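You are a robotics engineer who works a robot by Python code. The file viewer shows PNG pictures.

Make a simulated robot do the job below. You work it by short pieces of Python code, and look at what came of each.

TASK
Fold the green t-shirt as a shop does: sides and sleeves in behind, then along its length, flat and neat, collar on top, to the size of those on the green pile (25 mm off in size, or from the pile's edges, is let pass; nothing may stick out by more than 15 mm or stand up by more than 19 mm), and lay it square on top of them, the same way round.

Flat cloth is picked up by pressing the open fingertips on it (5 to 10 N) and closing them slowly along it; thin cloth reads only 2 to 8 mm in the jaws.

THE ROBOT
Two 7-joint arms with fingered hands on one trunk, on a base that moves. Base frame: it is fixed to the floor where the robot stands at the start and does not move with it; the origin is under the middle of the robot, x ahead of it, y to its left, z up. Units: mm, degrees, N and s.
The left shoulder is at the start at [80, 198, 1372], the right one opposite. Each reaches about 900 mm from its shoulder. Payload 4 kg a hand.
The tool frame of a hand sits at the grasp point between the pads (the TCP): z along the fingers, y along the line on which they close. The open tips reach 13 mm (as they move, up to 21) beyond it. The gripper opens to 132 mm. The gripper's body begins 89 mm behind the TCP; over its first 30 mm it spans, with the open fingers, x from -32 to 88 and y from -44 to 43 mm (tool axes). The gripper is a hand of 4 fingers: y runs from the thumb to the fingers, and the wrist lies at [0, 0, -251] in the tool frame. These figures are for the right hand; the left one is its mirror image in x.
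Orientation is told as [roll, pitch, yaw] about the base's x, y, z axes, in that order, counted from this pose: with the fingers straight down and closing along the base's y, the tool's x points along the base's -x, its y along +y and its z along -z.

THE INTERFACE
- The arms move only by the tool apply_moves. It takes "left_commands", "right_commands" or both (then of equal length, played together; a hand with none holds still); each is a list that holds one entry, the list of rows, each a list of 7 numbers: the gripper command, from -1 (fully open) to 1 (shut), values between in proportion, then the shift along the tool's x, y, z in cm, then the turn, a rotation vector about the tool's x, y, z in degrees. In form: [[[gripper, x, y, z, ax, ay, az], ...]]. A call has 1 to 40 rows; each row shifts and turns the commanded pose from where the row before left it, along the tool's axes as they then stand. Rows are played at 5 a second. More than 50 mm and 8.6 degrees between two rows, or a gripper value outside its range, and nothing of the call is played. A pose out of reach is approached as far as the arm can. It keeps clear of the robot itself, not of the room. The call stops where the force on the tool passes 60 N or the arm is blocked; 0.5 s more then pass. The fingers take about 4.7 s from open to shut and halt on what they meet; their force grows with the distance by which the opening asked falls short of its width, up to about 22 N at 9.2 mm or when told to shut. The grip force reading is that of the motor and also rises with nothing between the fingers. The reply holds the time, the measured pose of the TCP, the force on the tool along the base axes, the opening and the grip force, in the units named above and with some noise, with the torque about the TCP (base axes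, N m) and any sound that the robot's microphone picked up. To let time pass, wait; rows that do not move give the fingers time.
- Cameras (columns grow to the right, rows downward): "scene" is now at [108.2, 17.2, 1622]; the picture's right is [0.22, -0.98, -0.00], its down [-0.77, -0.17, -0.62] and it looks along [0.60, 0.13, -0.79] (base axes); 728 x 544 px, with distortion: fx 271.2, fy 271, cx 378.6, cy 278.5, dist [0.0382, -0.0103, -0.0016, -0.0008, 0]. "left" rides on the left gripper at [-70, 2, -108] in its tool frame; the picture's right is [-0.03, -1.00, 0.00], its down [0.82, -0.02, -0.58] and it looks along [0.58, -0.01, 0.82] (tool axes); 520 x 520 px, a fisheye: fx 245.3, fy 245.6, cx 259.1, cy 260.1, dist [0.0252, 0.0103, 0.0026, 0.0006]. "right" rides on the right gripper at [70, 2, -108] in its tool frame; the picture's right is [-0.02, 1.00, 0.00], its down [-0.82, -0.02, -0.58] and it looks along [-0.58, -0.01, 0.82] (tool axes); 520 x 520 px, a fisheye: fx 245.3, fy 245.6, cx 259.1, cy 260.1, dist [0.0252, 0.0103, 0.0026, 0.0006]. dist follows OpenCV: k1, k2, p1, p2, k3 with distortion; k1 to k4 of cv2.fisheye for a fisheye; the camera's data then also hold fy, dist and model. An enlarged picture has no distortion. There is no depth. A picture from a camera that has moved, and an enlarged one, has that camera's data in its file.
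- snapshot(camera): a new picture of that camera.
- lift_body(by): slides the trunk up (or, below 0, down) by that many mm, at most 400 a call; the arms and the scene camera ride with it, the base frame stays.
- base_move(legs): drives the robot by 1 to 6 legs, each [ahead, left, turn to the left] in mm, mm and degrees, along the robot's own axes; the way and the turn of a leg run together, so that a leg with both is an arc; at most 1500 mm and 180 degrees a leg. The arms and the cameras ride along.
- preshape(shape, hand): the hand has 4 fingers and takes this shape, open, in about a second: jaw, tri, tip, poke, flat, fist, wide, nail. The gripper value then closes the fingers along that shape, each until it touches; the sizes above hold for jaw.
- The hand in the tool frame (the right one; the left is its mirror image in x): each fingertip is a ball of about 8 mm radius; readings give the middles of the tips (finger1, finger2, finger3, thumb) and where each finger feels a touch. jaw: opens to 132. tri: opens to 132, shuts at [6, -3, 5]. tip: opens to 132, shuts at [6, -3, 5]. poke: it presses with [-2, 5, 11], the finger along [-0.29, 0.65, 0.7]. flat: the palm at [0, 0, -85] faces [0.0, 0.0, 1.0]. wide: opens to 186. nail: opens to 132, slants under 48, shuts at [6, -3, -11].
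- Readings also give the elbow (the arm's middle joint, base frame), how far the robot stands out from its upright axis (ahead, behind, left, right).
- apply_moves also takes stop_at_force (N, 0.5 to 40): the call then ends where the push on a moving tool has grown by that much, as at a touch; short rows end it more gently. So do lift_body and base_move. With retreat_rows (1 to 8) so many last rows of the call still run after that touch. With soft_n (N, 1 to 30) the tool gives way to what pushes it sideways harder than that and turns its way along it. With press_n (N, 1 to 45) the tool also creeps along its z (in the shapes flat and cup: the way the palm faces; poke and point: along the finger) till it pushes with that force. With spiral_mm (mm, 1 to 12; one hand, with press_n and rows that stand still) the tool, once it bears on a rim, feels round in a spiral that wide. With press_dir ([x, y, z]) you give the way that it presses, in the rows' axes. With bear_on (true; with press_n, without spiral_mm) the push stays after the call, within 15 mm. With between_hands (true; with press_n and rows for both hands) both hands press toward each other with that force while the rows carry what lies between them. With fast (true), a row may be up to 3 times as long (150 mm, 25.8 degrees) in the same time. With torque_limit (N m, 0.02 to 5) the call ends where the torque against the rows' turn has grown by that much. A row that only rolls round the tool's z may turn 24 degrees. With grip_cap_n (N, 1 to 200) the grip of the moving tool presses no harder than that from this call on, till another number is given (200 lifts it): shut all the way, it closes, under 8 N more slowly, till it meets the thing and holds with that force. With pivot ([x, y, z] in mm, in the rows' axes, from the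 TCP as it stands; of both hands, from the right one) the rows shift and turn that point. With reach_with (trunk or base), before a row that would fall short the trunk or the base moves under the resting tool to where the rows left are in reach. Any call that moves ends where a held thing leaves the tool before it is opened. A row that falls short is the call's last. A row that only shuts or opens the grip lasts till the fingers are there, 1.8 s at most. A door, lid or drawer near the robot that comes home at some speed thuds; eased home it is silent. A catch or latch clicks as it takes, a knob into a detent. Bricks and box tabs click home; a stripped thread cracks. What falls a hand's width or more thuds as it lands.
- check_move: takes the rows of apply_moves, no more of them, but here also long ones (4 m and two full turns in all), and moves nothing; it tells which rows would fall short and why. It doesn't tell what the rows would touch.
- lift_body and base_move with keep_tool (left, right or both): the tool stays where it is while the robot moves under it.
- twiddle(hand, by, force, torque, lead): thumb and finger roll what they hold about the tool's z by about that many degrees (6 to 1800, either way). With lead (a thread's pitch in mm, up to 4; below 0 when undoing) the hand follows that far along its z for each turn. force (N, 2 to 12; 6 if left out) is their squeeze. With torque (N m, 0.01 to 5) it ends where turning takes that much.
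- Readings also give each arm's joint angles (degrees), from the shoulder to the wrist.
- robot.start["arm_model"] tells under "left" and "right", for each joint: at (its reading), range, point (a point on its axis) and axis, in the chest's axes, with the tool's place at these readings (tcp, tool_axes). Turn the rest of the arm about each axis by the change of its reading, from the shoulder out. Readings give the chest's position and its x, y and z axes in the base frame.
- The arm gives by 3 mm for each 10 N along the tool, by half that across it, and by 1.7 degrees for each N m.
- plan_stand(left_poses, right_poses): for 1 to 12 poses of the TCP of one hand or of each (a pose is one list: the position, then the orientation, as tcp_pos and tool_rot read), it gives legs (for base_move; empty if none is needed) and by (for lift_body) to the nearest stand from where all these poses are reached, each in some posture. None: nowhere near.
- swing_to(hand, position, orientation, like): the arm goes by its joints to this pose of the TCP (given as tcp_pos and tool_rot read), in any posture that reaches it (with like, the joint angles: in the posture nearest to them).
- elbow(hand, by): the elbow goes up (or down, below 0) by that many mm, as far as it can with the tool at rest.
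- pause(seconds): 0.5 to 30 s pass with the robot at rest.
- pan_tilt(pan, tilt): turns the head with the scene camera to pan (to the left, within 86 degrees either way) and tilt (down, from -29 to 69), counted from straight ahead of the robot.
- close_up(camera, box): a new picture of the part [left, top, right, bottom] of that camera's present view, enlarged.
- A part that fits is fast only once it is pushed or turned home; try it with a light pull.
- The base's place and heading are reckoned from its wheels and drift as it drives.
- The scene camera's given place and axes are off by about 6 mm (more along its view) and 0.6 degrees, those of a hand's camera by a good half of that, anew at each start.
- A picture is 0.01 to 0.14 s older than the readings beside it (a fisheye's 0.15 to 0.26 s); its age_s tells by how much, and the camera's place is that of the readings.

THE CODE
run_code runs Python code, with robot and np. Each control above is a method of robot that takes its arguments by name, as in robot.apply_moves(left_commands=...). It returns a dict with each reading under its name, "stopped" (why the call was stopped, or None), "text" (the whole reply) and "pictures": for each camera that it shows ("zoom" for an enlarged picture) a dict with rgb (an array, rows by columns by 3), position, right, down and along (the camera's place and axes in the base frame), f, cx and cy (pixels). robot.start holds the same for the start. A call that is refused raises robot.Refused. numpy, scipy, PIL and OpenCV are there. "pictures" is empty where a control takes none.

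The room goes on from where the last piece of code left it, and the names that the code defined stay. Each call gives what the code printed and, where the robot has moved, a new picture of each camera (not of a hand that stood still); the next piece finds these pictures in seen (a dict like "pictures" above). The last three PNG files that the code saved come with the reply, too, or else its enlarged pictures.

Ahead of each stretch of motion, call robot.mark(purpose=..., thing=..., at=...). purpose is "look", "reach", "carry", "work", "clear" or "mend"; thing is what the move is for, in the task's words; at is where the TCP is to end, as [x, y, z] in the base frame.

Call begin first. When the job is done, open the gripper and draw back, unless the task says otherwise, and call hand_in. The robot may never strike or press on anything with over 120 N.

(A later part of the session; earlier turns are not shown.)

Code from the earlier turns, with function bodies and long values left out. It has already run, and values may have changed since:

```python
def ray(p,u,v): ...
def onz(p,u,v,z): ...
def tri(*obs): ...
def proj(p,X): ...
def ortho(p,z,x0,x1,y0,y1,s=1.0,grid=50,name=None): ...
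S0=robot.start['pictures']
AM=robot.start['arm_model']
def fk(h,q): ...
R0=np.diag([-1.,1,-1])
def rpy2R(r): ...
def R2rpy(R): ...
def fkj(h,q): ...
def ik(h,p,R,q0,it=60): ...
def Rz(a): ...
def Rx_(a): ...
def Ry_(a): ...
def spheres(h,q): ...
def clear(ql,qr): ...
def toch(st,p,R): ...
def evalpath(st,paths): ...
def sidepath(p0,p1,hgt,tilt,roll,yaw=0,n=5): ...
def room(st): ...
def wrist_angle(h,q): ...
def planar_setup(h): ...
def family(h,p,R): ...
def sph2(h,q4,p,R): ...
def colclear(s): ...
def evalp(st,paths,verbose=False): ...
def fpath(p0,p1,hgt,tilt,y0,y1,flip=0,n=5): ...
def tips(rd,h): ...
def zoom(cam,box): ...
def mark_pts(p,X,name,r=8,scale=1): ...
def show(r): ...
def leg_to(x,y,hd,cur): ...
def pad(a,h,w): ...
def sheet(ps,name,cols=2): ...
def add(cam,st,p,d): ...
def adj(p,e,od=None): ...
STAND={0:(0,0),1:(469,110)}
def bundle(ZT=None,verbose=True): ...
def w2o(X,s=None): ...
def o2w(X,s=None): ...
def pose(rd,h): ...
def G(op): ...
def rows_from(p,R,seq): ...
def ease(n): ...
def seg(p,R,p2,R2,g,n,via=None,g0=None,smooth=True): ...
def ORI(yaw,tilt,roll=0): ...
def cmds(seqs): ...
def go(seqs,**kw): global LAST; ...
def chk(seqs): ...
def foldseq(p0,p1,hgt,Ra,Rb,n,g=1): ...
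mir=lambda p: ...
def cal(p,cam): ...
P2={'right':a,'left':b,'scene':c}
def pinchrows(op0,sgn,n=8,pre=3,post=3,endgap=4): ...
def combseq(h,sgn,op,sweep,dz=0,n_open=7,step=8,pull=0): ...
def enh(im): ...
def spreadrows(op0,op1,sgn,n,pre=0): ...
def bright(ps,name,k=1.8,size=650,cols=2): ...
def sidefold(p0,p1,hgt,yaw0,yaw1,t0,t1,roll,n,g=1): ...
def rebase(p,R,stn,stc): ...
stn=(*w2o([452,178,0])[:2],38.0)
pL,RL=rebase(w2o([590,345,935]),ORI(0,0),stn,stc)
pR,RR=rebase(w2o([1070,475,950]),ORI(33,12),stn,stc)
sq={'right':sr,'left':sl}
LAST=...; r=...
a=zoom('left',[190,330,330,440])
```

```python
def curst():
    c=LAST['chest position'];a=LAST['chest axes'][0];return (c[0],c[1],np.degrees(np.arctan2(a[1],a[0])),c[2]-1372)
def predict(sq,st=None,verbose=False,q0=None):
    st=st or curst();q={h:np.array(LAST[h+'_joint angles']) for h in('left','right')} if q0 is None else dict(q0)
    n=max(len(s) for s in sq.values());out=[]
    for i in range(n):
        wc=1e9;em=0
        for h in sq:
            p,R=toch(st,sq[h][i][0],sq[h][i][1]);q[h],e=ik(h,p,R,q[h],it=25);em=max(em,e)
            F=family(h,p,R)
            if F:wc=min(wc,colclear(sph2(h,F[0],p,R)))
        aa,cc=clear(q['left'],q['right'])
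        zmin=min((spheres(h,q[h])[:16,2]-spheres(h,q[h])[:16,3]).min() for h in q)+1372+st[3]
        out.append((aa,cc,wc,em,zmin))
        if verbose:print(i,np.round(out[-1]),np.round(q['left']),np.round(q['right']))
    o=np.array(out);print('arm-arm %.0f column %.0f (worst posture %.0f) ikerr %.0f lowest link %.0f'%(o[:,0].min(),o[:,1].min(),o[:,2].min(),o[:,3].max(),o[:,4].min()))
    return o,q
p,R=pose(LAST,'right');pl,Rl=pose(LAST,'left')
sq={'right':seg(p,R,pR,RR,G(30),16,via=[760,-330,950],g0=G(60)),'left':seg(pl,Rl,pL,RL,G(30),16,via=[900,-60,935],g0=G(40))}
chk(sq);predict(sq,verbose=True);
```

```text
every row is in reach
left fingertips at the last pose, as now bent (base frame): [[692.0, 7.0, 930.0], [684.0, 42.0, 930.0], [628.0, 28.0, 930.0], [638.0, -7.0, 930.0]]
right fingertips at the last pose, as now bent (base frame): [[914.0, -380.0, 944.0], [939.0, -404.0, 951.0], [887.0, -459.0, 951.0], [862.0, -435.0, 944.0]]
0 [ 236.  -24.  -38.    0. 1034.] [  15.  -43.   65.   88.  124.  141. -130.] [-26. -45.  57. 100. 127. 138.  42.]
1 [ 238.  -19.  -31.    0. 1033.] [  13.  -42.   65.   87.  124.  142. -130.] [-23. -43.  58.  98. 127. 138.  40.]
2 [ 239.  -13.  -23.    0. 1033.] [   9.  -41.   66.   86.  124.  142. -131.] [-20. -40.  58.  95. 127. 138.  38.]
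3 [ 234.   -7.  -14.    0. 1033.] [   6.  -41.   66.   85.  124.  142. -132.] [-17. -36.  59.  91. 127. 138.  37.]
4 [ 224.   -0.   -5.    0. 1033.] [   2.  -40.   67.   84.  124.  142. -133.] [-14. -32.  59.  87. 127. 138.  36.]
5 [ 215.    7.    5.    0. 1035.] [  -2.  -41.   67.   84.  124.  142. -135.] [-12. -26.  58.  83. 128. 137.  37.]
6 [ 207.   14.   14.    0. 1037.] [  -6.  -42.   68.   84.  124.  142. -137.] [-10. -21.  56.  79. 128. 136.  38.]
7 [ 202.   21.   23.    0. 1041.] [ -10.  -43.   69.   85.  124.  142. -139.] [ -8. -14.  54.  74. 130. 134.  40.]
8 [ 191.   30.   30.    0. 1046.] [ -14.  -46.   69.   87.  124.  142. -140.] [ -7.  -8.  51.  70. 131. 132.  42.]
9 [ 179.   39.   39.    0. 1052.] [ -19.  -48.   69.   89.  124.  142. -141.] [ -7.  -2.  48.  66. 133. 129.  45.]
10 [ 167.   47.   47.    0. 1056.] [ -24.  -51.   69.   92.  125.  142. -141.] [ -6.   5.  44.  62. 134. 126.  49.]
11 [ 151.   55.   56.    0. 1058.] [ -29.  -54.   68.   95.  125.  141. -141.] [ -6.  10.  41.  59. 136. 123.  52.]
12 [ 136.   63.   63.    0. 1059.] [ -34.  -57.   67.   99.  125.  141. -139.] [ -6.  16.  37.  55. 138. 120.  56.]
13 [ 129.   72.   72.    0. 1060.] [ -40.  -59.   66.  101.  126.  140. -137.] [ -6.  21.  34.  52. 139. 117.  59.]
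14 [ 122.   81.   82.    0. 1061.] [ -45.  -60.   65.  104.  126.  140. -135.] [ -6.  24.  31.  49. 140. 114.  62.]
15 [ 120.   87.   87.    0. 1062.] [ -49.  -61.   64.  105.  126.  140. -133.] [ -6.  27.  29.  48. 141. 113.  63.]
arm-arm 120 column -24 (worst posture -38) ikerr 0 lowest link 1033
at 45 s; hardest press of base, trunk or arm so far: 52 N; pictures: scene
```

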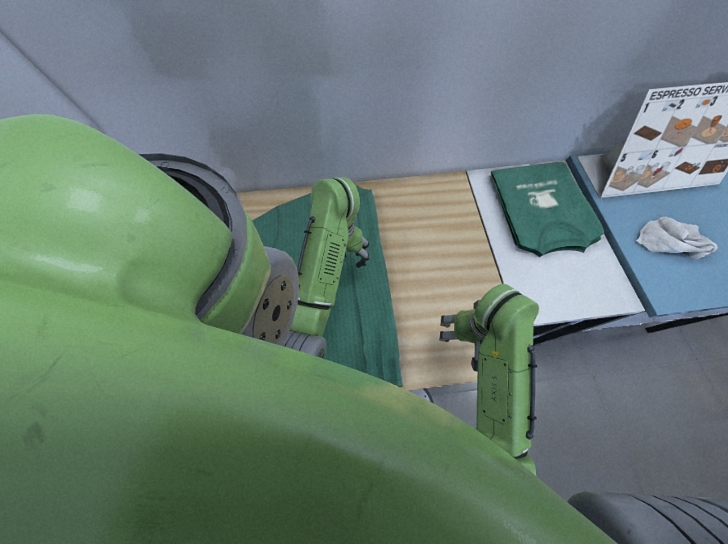

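```python
robot.mark(purpose='reach',thing='green t-shirt: left hem corner and left sleeve',at=w2o([1070,475,950]).tolist())
r=go(sq)
print([l for l in r['text'].split('\n') if 'leant' in l])
if r['stopped'] is None:
    cur=r['robot x, y, heading'];lg=leg_to(stn[0]+2,stn[1],stn[2],cur);print(lg)
    S9=robot.snapshot(camera='scene')['pictures']['scene']
    LAST=r=robot.base_move(legs=[lg]);show(r)
    LAST=r=robot.pan_tilt(pan=-25,tilt=66);show(r)
```

```text
stopped stopped in row 2 (right hand): the arm was blocked; the commanded pose is now the measured one t 46.0 base [469.1, 110.5, -38.1] chest [465.1, 111.4, 1369.4]
left [912.8, 119.7, 922.9] [0.4, -0.5, -5.3] F [0.5, 1.0, -1.0] op 40.0 gf 0.1 q [17.4, -43.4, 64.8, 88.5, 124.6, 141.2, -129.6]
right [661.9, -144.0, 924.9] [-0.5, -4.6, -15.9] F [0.1, 1.8, -0.6] op 50.0 gf 4.2 q [-27.9, -45.8, 56.2, 101.8, 126.8, 137.6, 43.1]
['the left upper arm leant on something, up to 56 N']
at 46 s; hardest press of base, trunk or arm so far: 53 N; pictures: scene, right
```

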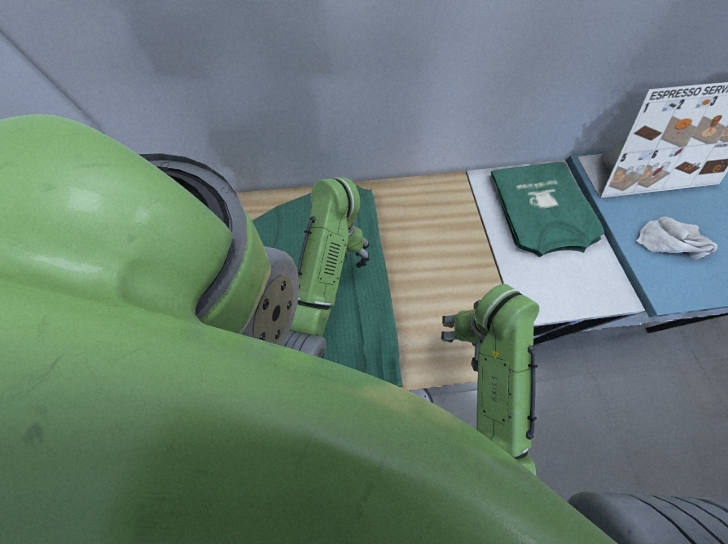

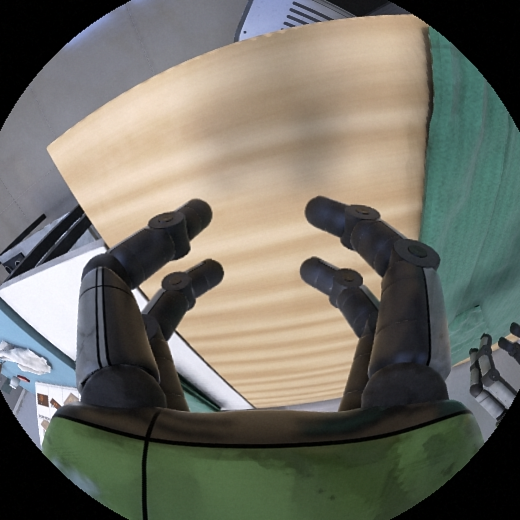

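```python
pl,Rl=pose(LAST,'left')
d=np.array([np.cos(np.radians(-35)),np.sin(np.radians(-35)),0])
sq={'left':[(pl+d*25,Rl,G(40)),(pl+d*45,Rl,G(40)),(pl+d*55,Rl,G(40))]}
predict(sq,verbose=True)
robot.mark(purpose='mend',thing='free the left arm from the column',at=(pl+d*55).tolist())
r=go(sq);print([l for l in r['text'].split('\n') if 'leant' in l or 'hardest' in l])
```

```text
0 [ 230.  -16.  -38.    0. 1034.] [  16.  -38.   65.   83.  124.  142. -129.] [-28. -46.  56. 102. 127. 138.  43.]
1 [ 227.   -6.  -31.    0. 1034.] [  15.  -33.   64.   79.  124.  142. -128.] [-28. -46.  56. 102. 127. 138.  43.]
2 [ 2.260e+02 -1.000e+00 -2.700e+01  0.000e+00  1.034e+03] [  15.  -31.   64.   78.  124.  142. -127.] [-28. -46.  56. 102. 127. 138.  43.]
arm-arm 226 column -16 (worst posture -38) ikerr 0 lowest link 1034
stopped None t 47.4 base [469.1, 110.5, -38.1] chest [465.2, 111.3, 1369.4]
left [958.6, 88.0, 923.4] [0.4, -0.4, -5.4] F [-0.7, 0.0, 1.4] op 40.0 gf 0.0 q [15.1, -31.1, 63.9, 77.4, 124.1, 141.8, -127.8]
right [662.1, -144.3, 925.1] [-0.6, -4.6, -15.9] F [0.9, 0.8, -1.2] op 57.0 gf 0.0 q [-27.9, -45.8, 56.3, 101.8, 126.7, 137.6, 43.1]
['the left upper arm leant on something, up to 34 N', 'hardest press of base, trunk or arm so far: 53 N']
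at 47 s; hardest press of base, trunk or arm so far: 53 N; pictures: scene, right, left
```

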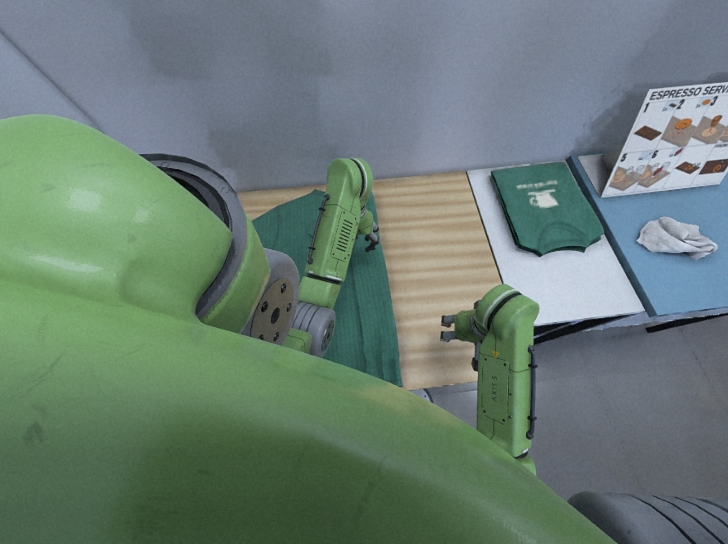

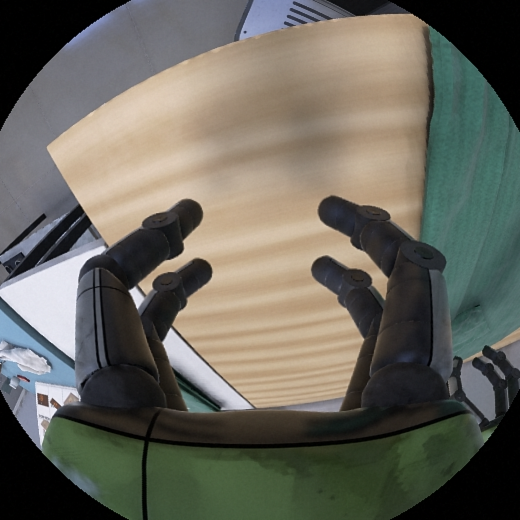

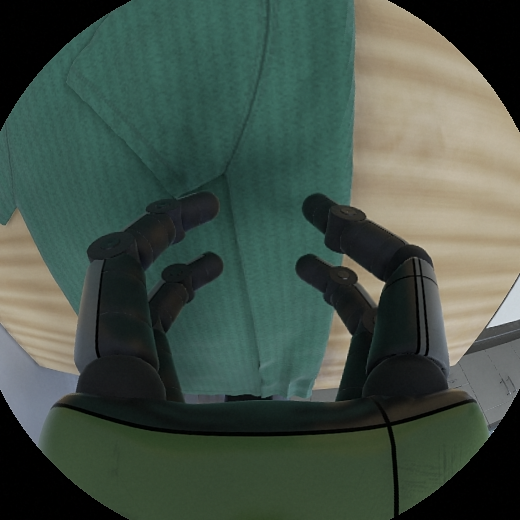

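```python
p,R=pose(LAST,'right');pl,Rl=pose(LAST,'left')
sq={'right':seg(p,R,pR,RR,G(30),16,via=[760,-330,950],g0=G(57)),'left':seg(pl,Rl,pL,RL,G(30),16,via=[880,-80,935],g0=G(40))}
o,q=predict(sq);t=chk(sq)
def leant(r):print([l for l in r['text'].split('\n') if 'leant' in l or 'sound' in l or 'heard' in l])
if o[:,1].min()>-2 and t.startswith('every row'):
    robot.mark(purpose='reach',thing='green t-shirt: left hem corner and left sleeve',at=w2o([1070,475,950]).tolist())
    r=go(sq);leant(r)
    if r['stopped'] is None:
        cur=r['robot x, y, heading'];lg=leg_to(stn[0]+2,stn[1],stn[2],cur);print(lg)
        S9=robot.snapshot(camera='scene')['pictures']['scene']
        LAST=r=robot.base_move(legs=[lg]);show(r);leant(r)
        LAST=r=robot.pan_tilt(pan=-25,tilt=66);show(r)
```

```text
arm-arm 120 column 0 (worst posture -24) ikerr 0 lowest link 1033
every row is in reach
left fingertips at the last pose, as now bent (base frame): [[692.0, 7.0, 929.0], [683.0, 42.0, 929.0], [628.0, 28.0, 929.0], [638.0, -7.0, 929.0]]
right fingertips at the last pose, as now bent (base frame): [[914.0, -380.0, 942.0], [939.0, -404.0, 950.0], [889.0, -458.0, 950.0], [863.0, -434.0, 942.0]]
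stopped None t 51.2 base [469.1, 110.5, -38.1] chest [466.1, 110.4, 1368.5]
left [660.2, 17.3, 934.1] [-0.1, -0.1, -76.0] F [2.2, -0.2, -0.6] op 30.3 gf 0.0 q [-49.0, -60.3, 63.2, 106.3, 125.8, 140.3, -133.0]
right [900.6, -418.7, 950.7] [0.2, -12.1, -43.1] F [-0.6, 0.3, 1.4] op 28.9 gf 0.1 q [-5.8, 26.5, 29.9, 48.1, 140.8, 113.2, 63.2]
[]
[-6.265135893109692, 75.7145316160237, 76.1]
stopped None t 55.0 base [458.9, 183.1, 38.4] chest [461.6, 183.8, 1368.5]
left [597.0, 351.4, 934.0] [-0.2, 0.0, 0.6] F [0.9, 0.5, 0.1] op 30.3 gf 0.0 q [-48.9, -60.2, 63.2, 106.2, 125.9, 140.3, -133.1]
right [1076.8, 484.1, 950.0] [0.2, -12.1, 33.5] F [0.0, -0.3, 0.0] op 28.9 gf 0.1 q [-5.7, 26.6, 29.9, 48.1, 140.8, 113.1, 63.2]
[]
stopped None t 56.7 base [458.9, 183.2, 38.4] chest [460.9, 184.2, 1368.5]
left [596.5, 351.6, 934.1] [-0.2, -0.1, 0.6] F [0.8, 0.8, 0.1] op 30.3 gf 0.0 q [-48.9, -60.2, 63.2, 106.2, 125.9, 140.3, -133.1]
right [1076.3, 484.4, 950.4] [0.2, -12.1, 33.6] F [0.2, -0.6, -0.5] op 28.9 gf 0.1 q [-5.7, 26.5, 29.9, 48.2, 140.8, 113.2, 63.1]
at 57 s; hardest press of base, trunk or arm so far: 53 N; pictures: scene, right, left
```

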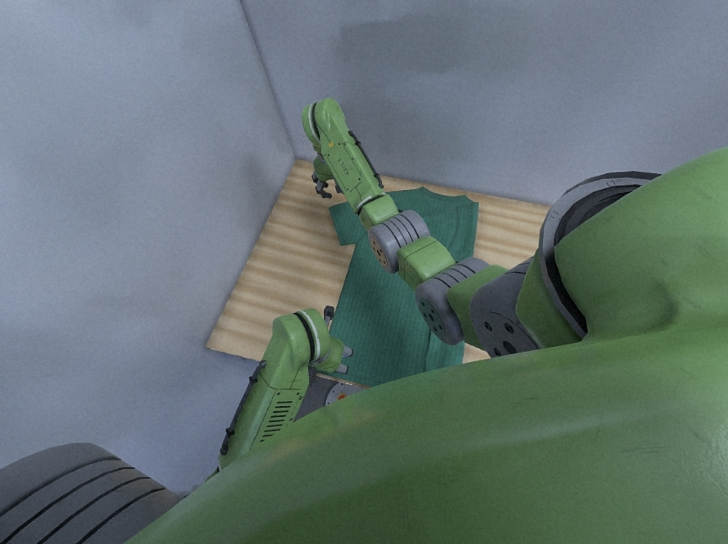

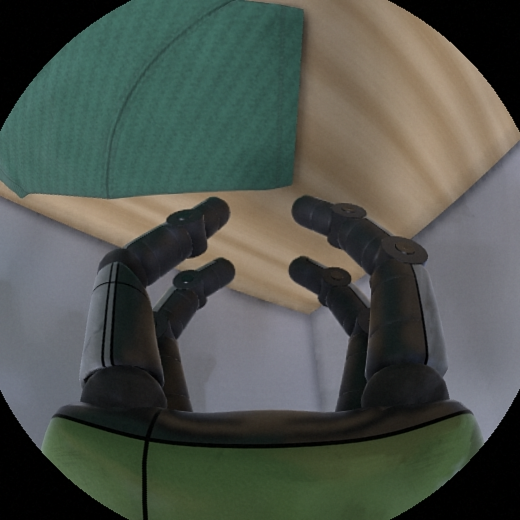

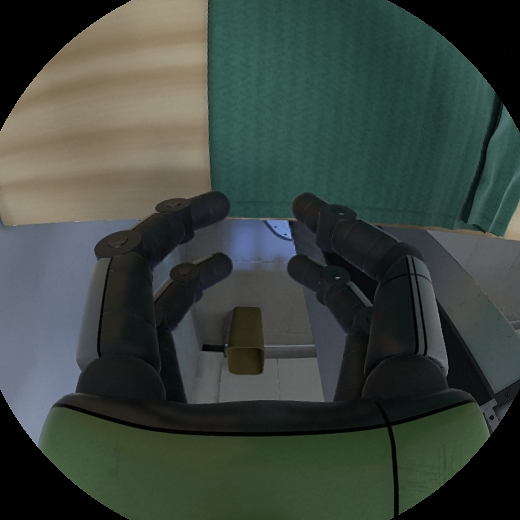

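```python
S10=dict(seen)
a=zoom('scene',[280,145,420,250]);b=zoom('scene',[390,170,510,260]);c=zoom('scene',[190,300,330,405]);d=zoom('scene',[390,300,510,390])
sheet([a,b,c,d],'a.png')
P10=[a,b,c,d]
ortho(cal(S10['left'],'left'),824,520,800,-20,500,s=2.5,grid=50,name='b.png');ortho(cal(S10['right'],'right'),824,920,1310,150,720,s=2.2,grid=50,name='c.png');
```

```text
a.png tile 728 543
at 57 s; hardest press of base, trunk or arm so far: 53 N; pictures: a.png, b.png, c.png
```

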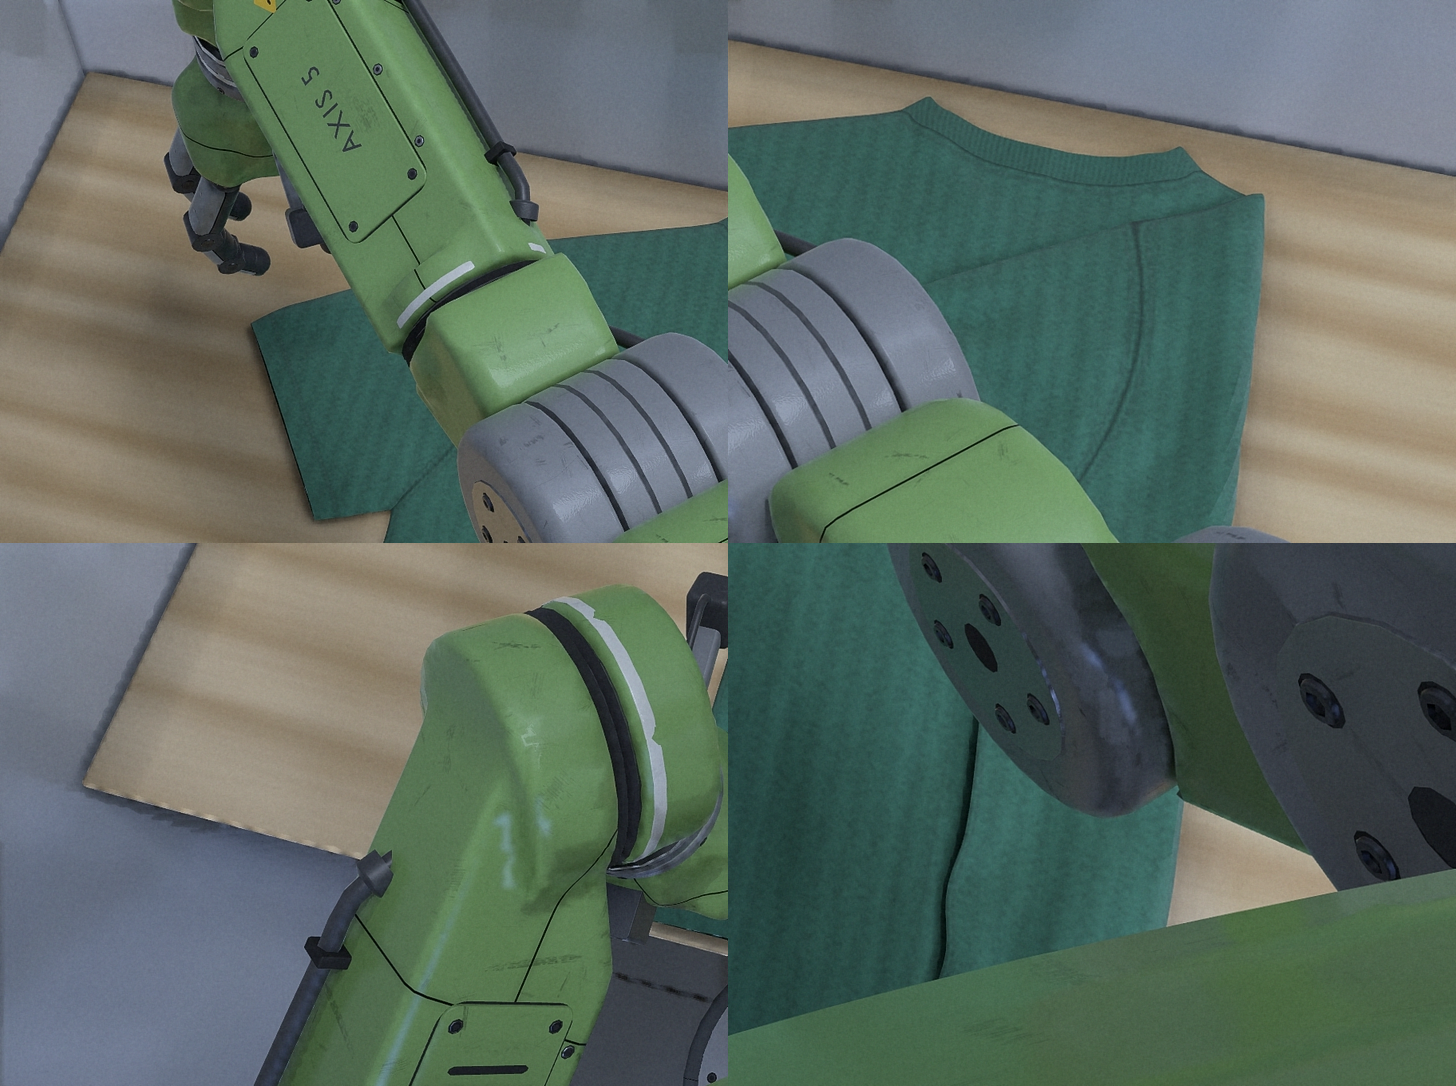

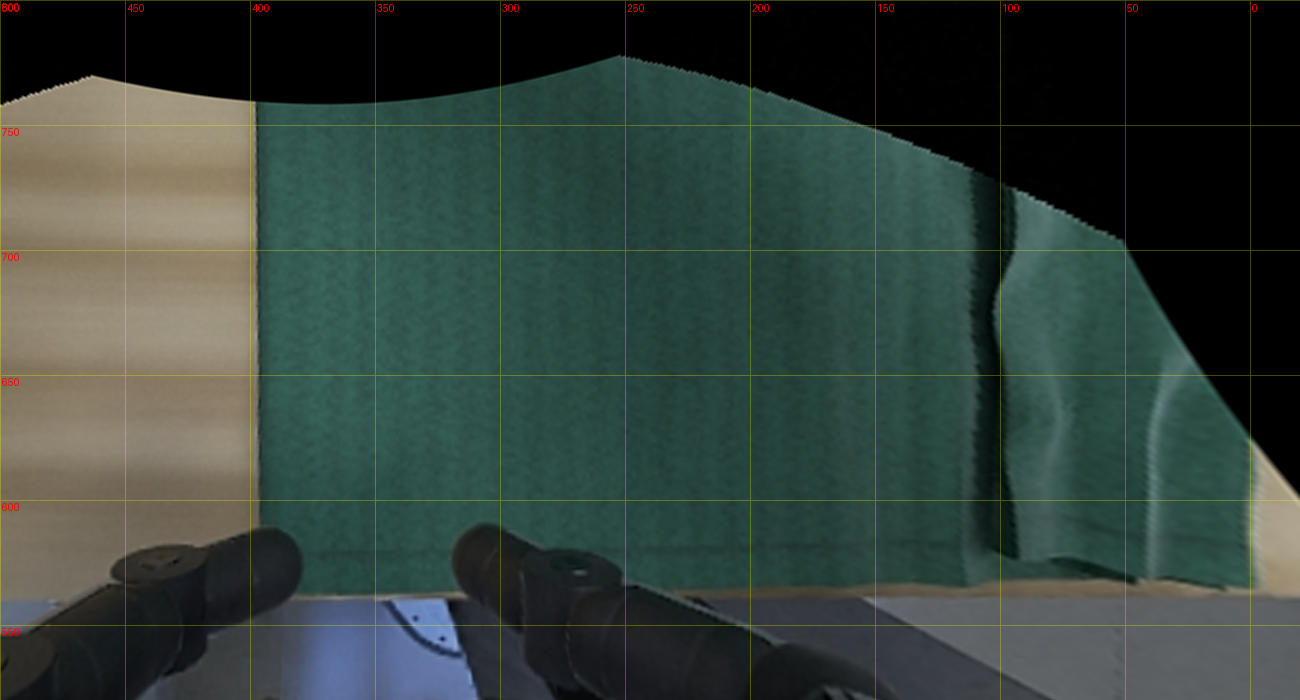

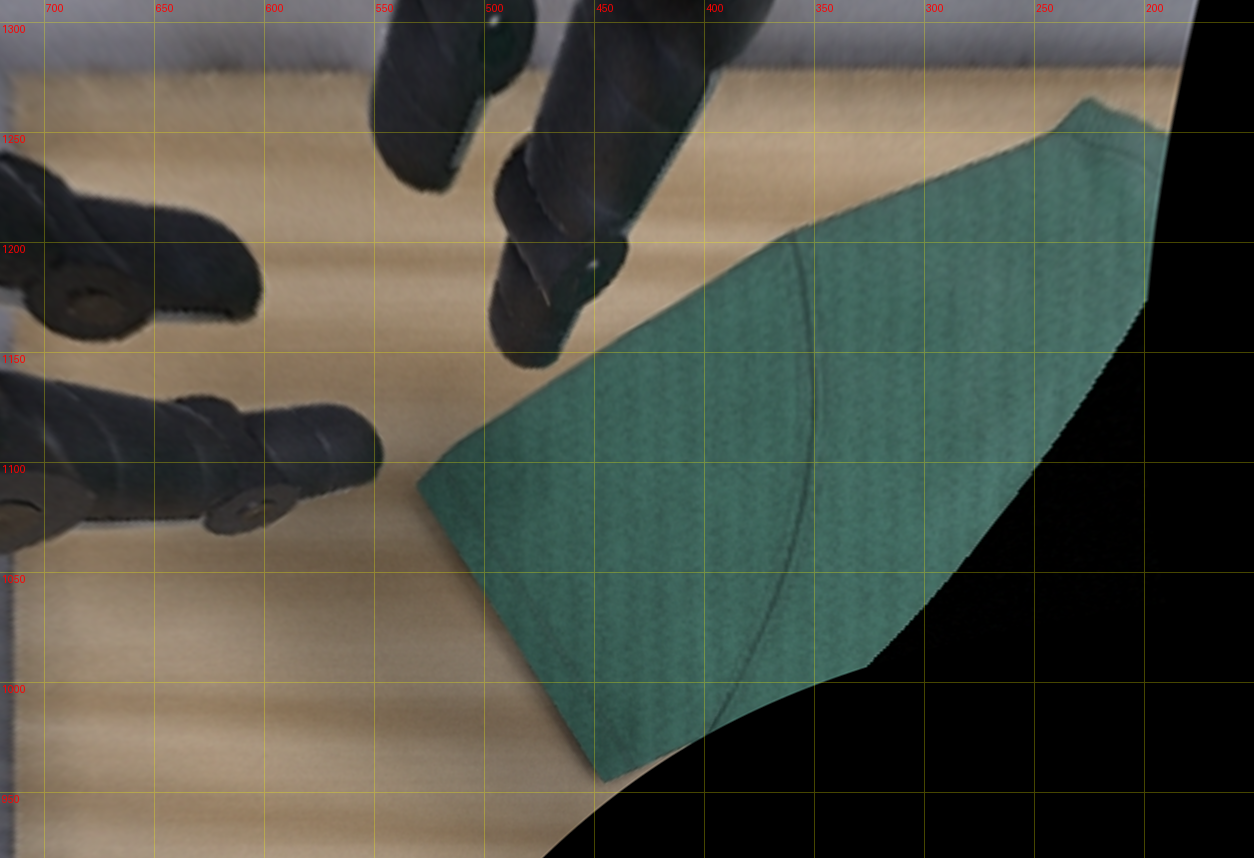

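```python
STAND[2]=(459,183)
add('scene',2,P10[0],{'tFL':(88,71)})
add('scene',2,P10[2],{'tNL':(85,243)})
add('scene',0,S0['scene'],{'tFL':(299.5,175.5)})
add('scene',1,P2['scene'],{'pFL':(83,103),'pNL':(230,458),'pNR':(622,406),'pCL':(337,505),'pCR':(546,473),'pCL2':(320,519),'pCR2':(529,498),'twFR':(435,51)})
add('scene',2,P10[0],{'LtipU':(252,323),'LtipD':(313,520),'Lpit':(391,511)})
CE,OD,ZT,XW=bundle(ZT=820.5)
CUR=2
sc=[cal(p,'scene') for p in P10]
print('scene Lcol',onz(sc[1],201,96,824),'Rcol',onz(sc[1],453,147,824),'fold',onz(sc[1],536,196,826),onz(sc[1],508,520,826),onz(sc[3],455,260,826),onz(sc[3],440,380,826))
print('scene tip',onz(sc[0],252,323,824),onz(sc[0],313,520,824),'table NL',onz(sc[2],85,243,820.5),onz(sc[2],355,317,820.5))
print('left cam edge',onz(cal(S10['left'],'left'),50,222,820.5),onz(cal(S10['left'],'left'),3,224,820.5))
print('w2o',w2o(XW['tNL']),w2o(XW['LtipU']),w2o(XW['Lhem']),w2o(XW['Lcol']),w2o(XW['Rcol']))
```

```text
E [[-0.46 -0.15 -0.32  0.31 -0.81 -4.54]
 [-0.11  0.01  0.05 -0.23  0.94  0.97]
 [-0.09 -0.06  0.01 -0.98  1.78  1.73]] od {0: None, 1: [-8.79, -2.88, 0.35, 469.0, 110.0], 2: [-5.02, -4.66, -0.06, 459.0, 183.0]} zt 820.4769275367363 cost 20.539232233038213
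Lcol [1266.  220.  823.]
Lhem [555. 393. 824.]
Lpit [972. 397. 823.]
Lsh [1205.  358.  823.]
LtipD [953. 443. 823.]
LtipU [1088.  527.  826.]
Rcol [1264.   67.  823.]
Rhem [ 553. -102.  823.]
Rpit [ 968. -105.  823.]
Rsh [1201.  -67.  823.]
RtipD [ 950. -150.  823.]
RtipU [1086. -237.  824.]
pCL [ 882. -489.  841.]
pCL2 [ 881. -487.  822.]
pCR [ 891. -637.  838.]
pCR2 [ 880. -632.  822.]
pFL [1234. -423.  846.]
pNL [ 917. -421.  856.]
pNR [ 923. -695.  854.]
pTxtL [1147. -485.  852.]
pTxtR [1146. -630.  855.]
tFL [1282.  717.  820.]
tFR [1274. -345.  820.]
tNL [548. 713. 820.]
tNR [ 543. -339.  820.]
twFL [1275. -352.  820.]
twFR [1272. -730.  820.]
[('tNL', 'scene', 0, [0.7, -4.0]), ('tFL', 'scene', 0, [-4.5, -1.3])]
scene Lcol [1269.28154922  228.07202538  824.        ] Rcol [1266.99134596   75.09794887  824.        ] fold [1240.61953599   23.91331065  826.        ] [1020.99685731   17.44893541  826.        ] [736.64938111  12.3940124  826.        ] [680.86224858  12.72528001 826.        ]
scene tip [1093.51873088  532.97102266  824.        ] [956.61025381 447.92322692 824.        ] table NL [553.22436858 717.73227984 820.5       ] [552.3076508  558.58287109 820.5       ]
left cam edge [557.87138742 613.40963824 820.5       ] [559.44052741 721.37727536 820.5       ]
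w2o [552.25235661 718.0963321  820.11328807] [1092.24697764  532.69757822  825.94797912] [559.93220202 397.85916579 824.0325312 ] [1270.63599845  225.29896298  823.47692754] [1269.54945799   72.85462078  823.47692754]
at 57 s; hardest press of base, trunk or arm so far: 53 N; pictures: none, as the robot has not moved
```

```python
tipU=np.array([1091,531.5,0]);tipD=np.array([955,446,0]);cd=(tipU-tipD)/np.linalg.norm(tipU-tipD);inw=np.array([cd[1],-cd[0],0]);yawF=np.degrees(np.arctan2(cd[1],cd[0]))
pn=np.array([599,371,842.]);pf=tipU-cd*22+inw*27;pf[2]=846
Rn=ORI(0,0);Rf=ORI(yawF,12);up=np.array([0,0,14.])
app={'left':seg(*pose(LAST,'left'),pn+up,Rn,G(30.3),7),'right':seg(*pose(LAST,'right'),pf+up,Rf,G(29),7)}
def leftfold(pn0,pf0,n=22,rollf=55,rolln=10):
    pn1=np.array([pn0[0],2*287-pn0[1]+9,846]);pf1=np.array([pf0[0]-2,2*290-pf0[1]+20,862])
    return {'left':sidefold(pn0,pn1,52,0,0,0,5,rolln,n),'right':sidefold(pf0,pf1,165,yawF,-30,12,8,rollf,n)}
F=leftfold(pn+[0,-13,-8],pf+inw*13+[0,0,-6.5])
sq={h:app[h]+[(a,b,app[h][-1][2]) for a,b,g in F[h]] for h in app}
chk(sq);o,q=predict(sq,verbose=True)
```

```text
right hand would fall short: row 23, 24, 25, 26, 27, 28, 29 (row 23: joint 5 at its end (1 is at the shoulder); short by 26.0 mm and 5.0 degrees; another posture of the arm reaches the last pose; with reach_with the robot looks for a place from which the rows are in reach)
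left fingertips at the last pose, as now bent (base frame): [[617.0, 248.0, 846.0], [581.0, 249.0, 843.0], [581.0, 203.0, 835.0], [617.0, 203.0, 838.0]]
right fingertips at the last pose, as now bent (base frame): [[1086.0, 139.0, 877.0], [1115.0, 118.0, 880.0], [1102.0, 95.0, 843.0], [1073.0, 117.0, 839.0]]
0 [ 121.   87.   87.    0. 1057.] [ -48.  -59.   62.  106.  127.  139. -133.] [ -6.  27.  28.  48. 142. 111.  64.]
1 [ 123.   86.   87.    0. 1052.] [ -47.  -58.   59.  106.  129.  136. -132.] [ -6.  28.  26.  47. 143. 108.  66.]
2 [ 126.   86.   86.    0. 1048.] [ -47.  -56.   56.  106.  131.  133. -131.] [ -6.  30.  23.  45. 145. 105.  68.]
3 [ 129.   85.   85.    0. 1041.] [ -46.  -55.   53.  105.  133.  130. -130.] [ -6.  32.  20.  43. 147. 100.  71.]
4 [ 134.   84.   84.    0. 1034.] [ -45.  -54.   51.  104.  135.  127. -129.] [ -6.  34.  17.  41. 148.  96.  73.]
5 [ 139.   83.   83.    0. 1028.] [ -44.  -53.   49.  103.  137.  124. -128.] [ -6.  36.  14.  39. 150.  93.  75.]
6 [ 142.   83.   83.    0. 1025.] [ -43.  -52.   48.  103.  137.  123. -128.] [ -6.  37.  13.  38. 151.  91.  76.]
7 [ 142.   87.   87.    0. 1015.] [ -48.  -49.   45.  102.  140.  119. -121.] [ -4.  35.  13.  39. 151.  91.  76.]
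8 [ 137.   88.   88.    0. 1017.] [ -49.  -50.   45.  102.  139.  120. -120.] [ -3.  31.  17.  43. 148.  96.  75.]
9 [ 133.   90.   89.    0. 1019.] [ -51.  -50.   46.  103.  138.  121. -119.] [ -3.  27.  21.  47. 146. 101.  73.]
10 [ 130.   91.   91.    0. 1021.] [ -52.  -50.   46.  103.  138.  122. -119.] [ -2.  24.  25.  50. 143. 107.  72.]
11 [ 127.   92.   92.    0. 1024.] [ -54.  -51.   47.  104.  137.  123. -118.] [ -0.  21.  29.  53. 140. 112.  70.]
12 [ 125.   93.   92.    0. 1027.] [ -56.  -51.   48.  104.  136.  125. -116.] [  1.  17.  33.  56. 138. 118.  69.]
13 [ 123.   93.   92.    0. 1029.] [ -58.  -51.   49.  105.  134.  126. -115.] [  4.  14.  37.  59. 137. 123.  67.]
14 [ 119.   93.   83.    0. 1031.] [ -61.  -51.   50.  105.  133.  128. -114.] [  7.  11.  41.  62. 136. 128.  66.]
15 [ 114.   93.   74.    0. 1033.] [ -63.  -51.   51.  104.  131.  129. -112.] [ 10.   7.  44.  66. 137. 132.  65.]
16 [ 108.   93.   57.    0. 1035.] [ -66.  -51.   52.  104.  129.  131. -111.] [ 14.   4.  47.  69. 138. 134.  64.]
17 [  99.   86.   40.    0. 1035.] [ -69.  -50.   52.  103.  127.  133. -110.] [ 18.   1.  48.  73. 141. 136.  65.]
18 [  90.   78.   31.    0. 1033.] [ -71.  -49.   52.  102.  126.  133. -107.] [ 22.  -2.  46.  77. 147. 133.  68.]
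19 [  81.   71.   14.    0. 1031.] [ -74.  -48.   52.  101.  125.  133. -105.] [ 27.  -4.  44.  81. 154. 129.  71.]
20 [  71.   64.   -0.    0. 1023.] [ -76.  -46.   51.  100.  125.  133. -103.] [ 31.  -6.  41.  85. 161. 124.  74.]
21 [ 90.  89.  -4.   1. 984.] [ -78.  -45.   51.   99.  124.  133. -101.] [ 36.  17. -12. 117. 164. 126.  74.]
22 [ 90.  88.  -6.  23. 983.] [-80. -44.  50.  97. 123. 133. -99.] [ 38.  21. -22. 122. 164. 126.  75.]
23 [ 73.  86.  -1.  44. 980.] [-82. -42.  49.  96. 123. 133. -98.] [ 41.  12.  -7. 115. 164. 126.  76.]
24 [ 79.  85.   4.  64. 980.] [-84. -41.  49.  95. 122. 132. -96.] [ 43.  19. -22. 123. 164. 126.  77.]
25 [ 63.  84.   9.  83. 978.] [-85. -39.  48.  93. 122. 132. -94.] [ 45.  11.  -7. 115. 164. 126.  77.]
26 [ 69.  83.  17. 100. 978.] [-86. -38.  47.  92. 122. 132. -93.] [ 47.  18. -22. 122. 164. 125.  77.]
27 [ 55.  82.  20. 114. 977.] [-87. -37.  47.  91. 122. 132. -92.] [ 48.  10.  -7. 115. 164. 125.  78.]
28 [ 62.  82.  27. 126. 978.] [-88. -36.  46.  90. 121. 132. -91.] [ 49.  17. -22. 122. 164. 125.  78.]
arm-arm 55 column 64 (worst posture -6) ikerr 126 lowest link 977
at 57 s; hardest press of base, trunk or arm so far: 53 N; pictures: scene
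```

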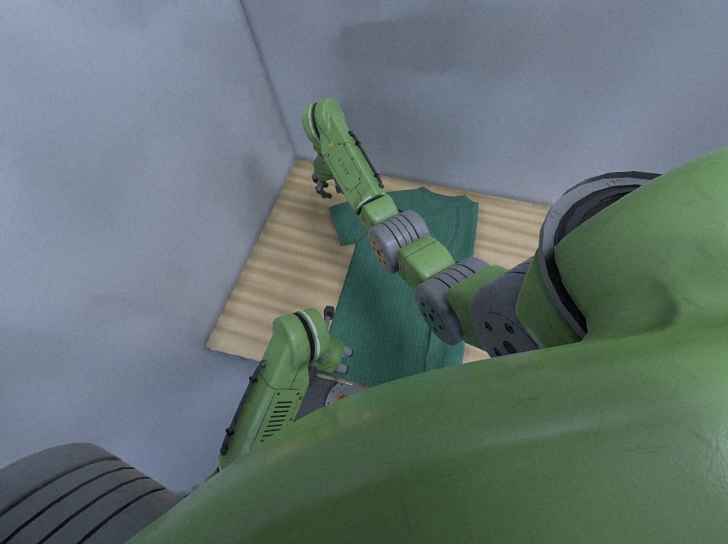

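```python
st=curst()
for yaw in(-30,-15,0):
  for tilt in(-20,-10,0,10):
    row=[]
    for roll in(20,30,35,40,45,50,55):
        p,R=toch(st,[1092,115,862],Rz(yaw)@Rx_(roll)@Ry_(-tilt)@R0)
        q,e=ik('right',p,R,[30,-12,41,70,135,110,80],it=80)
        row.append('%d:%s'%(roll,'--' if e>2 else '%d/%d/%d'%(q[4],q[5],q[1])))
    print(yaw,tilt,row)
```

```text
-30 -20 ['20:159/128/11', '30:--', '35:--', '40:--', '45:--', '50:--', '55:--']
-30 -10 ['20:160/121/1', '30:--', '35:--', '40:--', '45:--', '50:--', '55:--']
-30 0 ['20:161/112/-6', '30:--', '35:--', '40:--', '45:--', '50:--', '55:--']
-30 10 ['20:161/100/-13', '30:--', '35:--', '40:--', '45:--', '50:--', '55:--']
-15 -20 ['20:153/131/18', '30:163/130/19', '35:164/135/25', '40:--', '45:--', '50:--', '55:--']
-15 -10 ['20:156/126/6', '30:164/129/13', '35:--', '40:--', '45:--', '50:--', '55:--']
-15 0 ['20:160/117/-3', '30:--', '35:--', '40:--', '45:--', '50:--', '55:--']
-15 10 ['20:164/105/-10', '30:--', '35:--', '40:--', '45:--', '50:--', '55:--']
0 -20 ['20:148/132/26', '30:157/131/31', '35:161/130/34', '40:164/131/40', '45:--', '50:--', '55:--']
0 -10 ['20:152/129/11', '30:161/129/14', '35:164/131/18', '40:164/138/36', '45:--', '50:--', '55:--']
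0 0 ['20:158/121/1', '30:164/128/12', '35:--', '40:--', '45:--', '50:--', '55:--']
0 10 ['20:164/112/-6', '30:--', '35:--', '40:--', '45:--', '50:--', '55:--']
at 57 s; hardest press of base, trunk or arm so far: 53 N; pictures: none, as the robot has not moved
```

```python
def leftfold(pn0,pf0,n=22,rollf=19,rolln=10):
    pn1=np.array([pn0[0],2*287-pn0[1]+9,846]);pf1=np.array([pf0[0]-1,2*290-pf0[1]+13,853])
    return {'left':sidefold(pn0,pn1,50,0,0,0,5,rolln,n),'right':sidefold(pf0,pf1,165,yawF,-30,12,8,rollf,n)}
F=leftfold(pn+[0,-13,-8],pf+inw*13+[0,0,-6.5])
sq={h:app[h]+[(a,b,app[h][-1][2]) for a,b,g in F[h]] for h in app}
t=chk(sq);o,q=predict(sq);print(np.round(o[-8:,:3]),np.round(q['right']))
if t.startswith('every row'):
    robot.mark(purpose='reach',thing='green t-shirt: left hem corner and left sleeve',at=pf.tolist())
    r=go(app);leant(r)
    a=zoom('left',[180,130,350,300]);b=zoom('right',[180,150,350,320])
    for h,p,n in(('left',a,'a.png'),('right',b,'b.png')):
        T=tips(LAST,h);T2=T.copy();T2[:,2]=824
        mark_pts(cal(p,h),T2,n,r=3,scale=1.3)
```

```text
every row is in reach
left fingertips at the last pose, as now bent (base frame): [[617.0, 248.0, 846.0], [581.0, 249.0, 843.0], [581.0, 203.0, 835.0], [617.0, 203.0, 838.0]]
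right fingertips at the last pose, as now bent (base frame): [[1090.0, 137.0, 854.0], [1120.0, 117.0, 859.0], [1098.0, 80.0, 844.0], [1068.0, 99.0, 838.0]]
arm-arm 31 column 60 (worst posture 2) ikerr 0 lowest link 994
[[67. 69. 14.]
 [60. 65. 14.]
 [54. 63.  7.]
 [47. 61.  8.]
 [42. 61.  2.]
 [37. 60.  4.]
 [33. 60.  6.]
 [31. 61. 13.]] [ 42.  -8.  29.  81. 160. 105.  86.]
stopped None t 59.1 base [458.9, 183.2, 38.4] chest [461.1, 184.2, 1366.0]
left [599.0, 371.1, 856.2] [-0.2, 0.1, 0.1] F [0.6, 0.1, 0.3] op 30.3 gf 0.1 q [-43.2, -50.8, 46.3, 104.6, 136.4, 124.7, -128.8]
right [1086.9, 497.6, 860.8] [-0.1, -11.9, 32.1] F [-2.2, 0.3, -0.4] op 28.9 gf 0.0 q [-6.2, 36.0, 16.3, 35.5, 150.4, 90.7, 76.1]
[]
at 59 s; hardest press of base, trunk or arm so far: 53 N; pictures: scene, right, left, a.png, b.png
```

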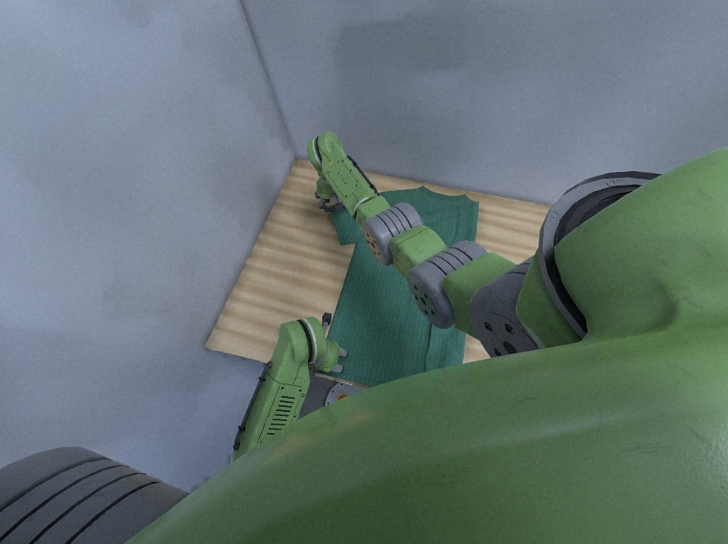

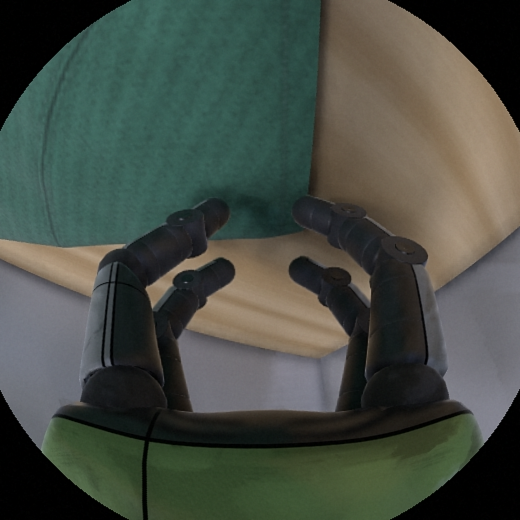

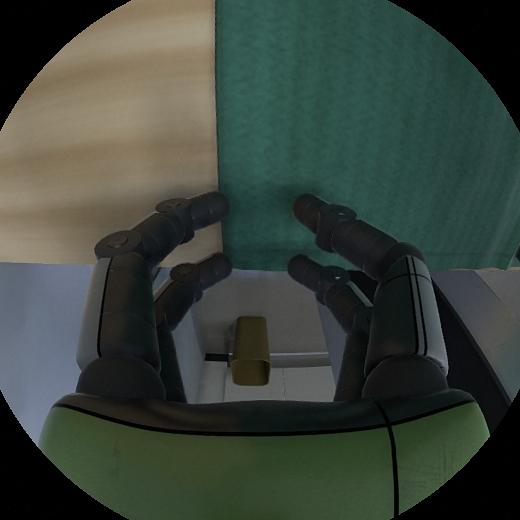

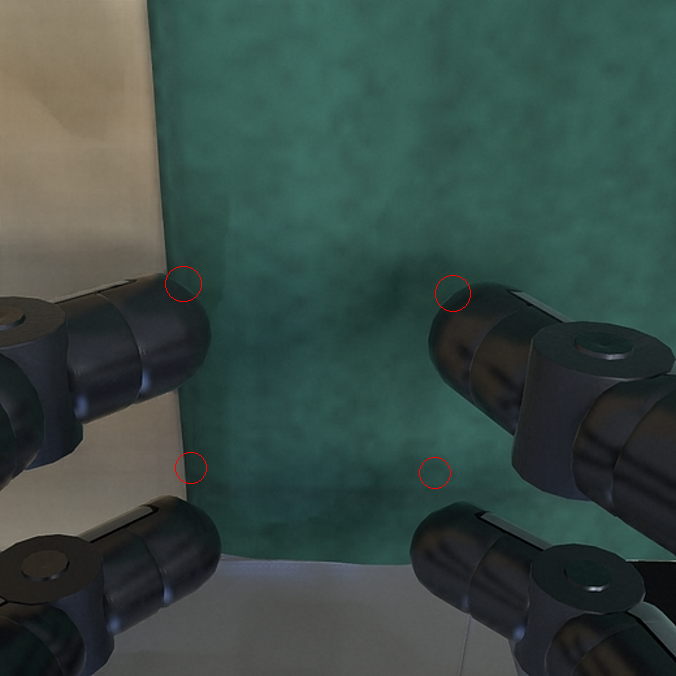

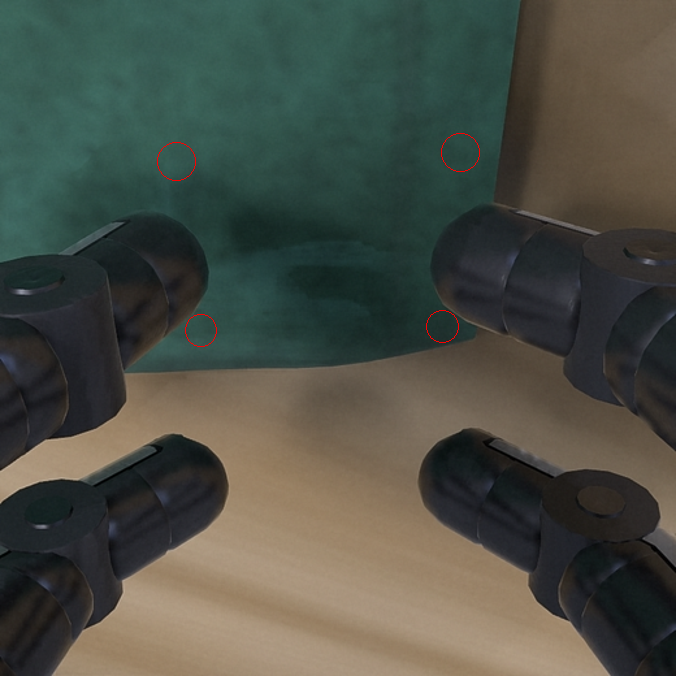

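```python
pn=np.array([599,369.5,839.]);pf=pf-inw*2.5;pf[2]=843.5
robot.mark(purpose='reach',thing='green t-shirt: left hem corner and left sleeve',at=pf.tolist())
r=go({'left':seg(*pose(LAST,'left'),pn,Rn,G(30.3),3),'right':seg(*pose(LAST,'right'),pf,Rf,G(29),3)},stop_at_force=8)
robot.mark(purpose='work',thing='pinch up the green t-shirt at the left hem corner and sleeve',at=(pf+inw*13).tolist())
LAST=r=robot.apply_moves(left_commands=[pinchrows(30.3,-1,n=7,pre=7)],right_commands=[pinchrows(29,-1,n=7,pre=7)],press_n=7);show(r);print(r['left_fingertips'],r['right_fingertips'])
bright([zoom('left',[200,180,320,300]),zoom('right',[200,165,320,285])],'a.png',k=1.4,size=700)
```

```text
stopped None t 60.2 base [458.9, 183.2, 38.4] chest [461.1, 184.3, 1366.0]
left [598.8, 369.5, 838.6] [0.4, -0.2, 0.2] F [0.9, 1.5, 1.2] op 30.3 gf 0.2 q [-44.5, -49.2, 43.2, 103.6, 138.3, 120.4, -125.0]
right [1085.7, 498.6, 842.9] [-0.1, -11.9, 32.1] F [-0.7, 0.9, 0.4] op 28.9 gf 0.1 q [-6.3, 38.2, 12.7, 33.3, 152.1, 86.3, 78.1]
stopped None t 63.8 base [458.8, 183.2, 38.4] chest [459.2, 184.1, 1366.0]
left [599.1, 357.1, 833.1] [0.4, -0.5, 0.1] F [0.8, 2.8, 4.8] op 13.3 gf 22.8 q [-47.9, -48.0, 42.0, 103.1, 139.0, 119.3, -121.0]
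right [1094.3, 490.9, 836.6] [-0.1, -12.0, 32.0] F [-3.7, 4.3, 6.8] op 10.4 gf 22.0 q [-5.1, 40.1, 10.5, 31.8, 153.3, 83.7, 78.0]
[[-18.3, 5.9, 1.3], [17.9, 8.7, 2.4], [18.2, -6.9, 1.9], [-18.2, -9.1, 2.3]] [[17.4, 7.2, 1.8], [-18.3, 5.2, 1.7], [-18.0, -4.8, 2.4], [18.1, -8.3, 2.2]]
at 64 s; hardest press of base, trunk or arm so far: 53 N; pictures: scene, right, left, a.png
```

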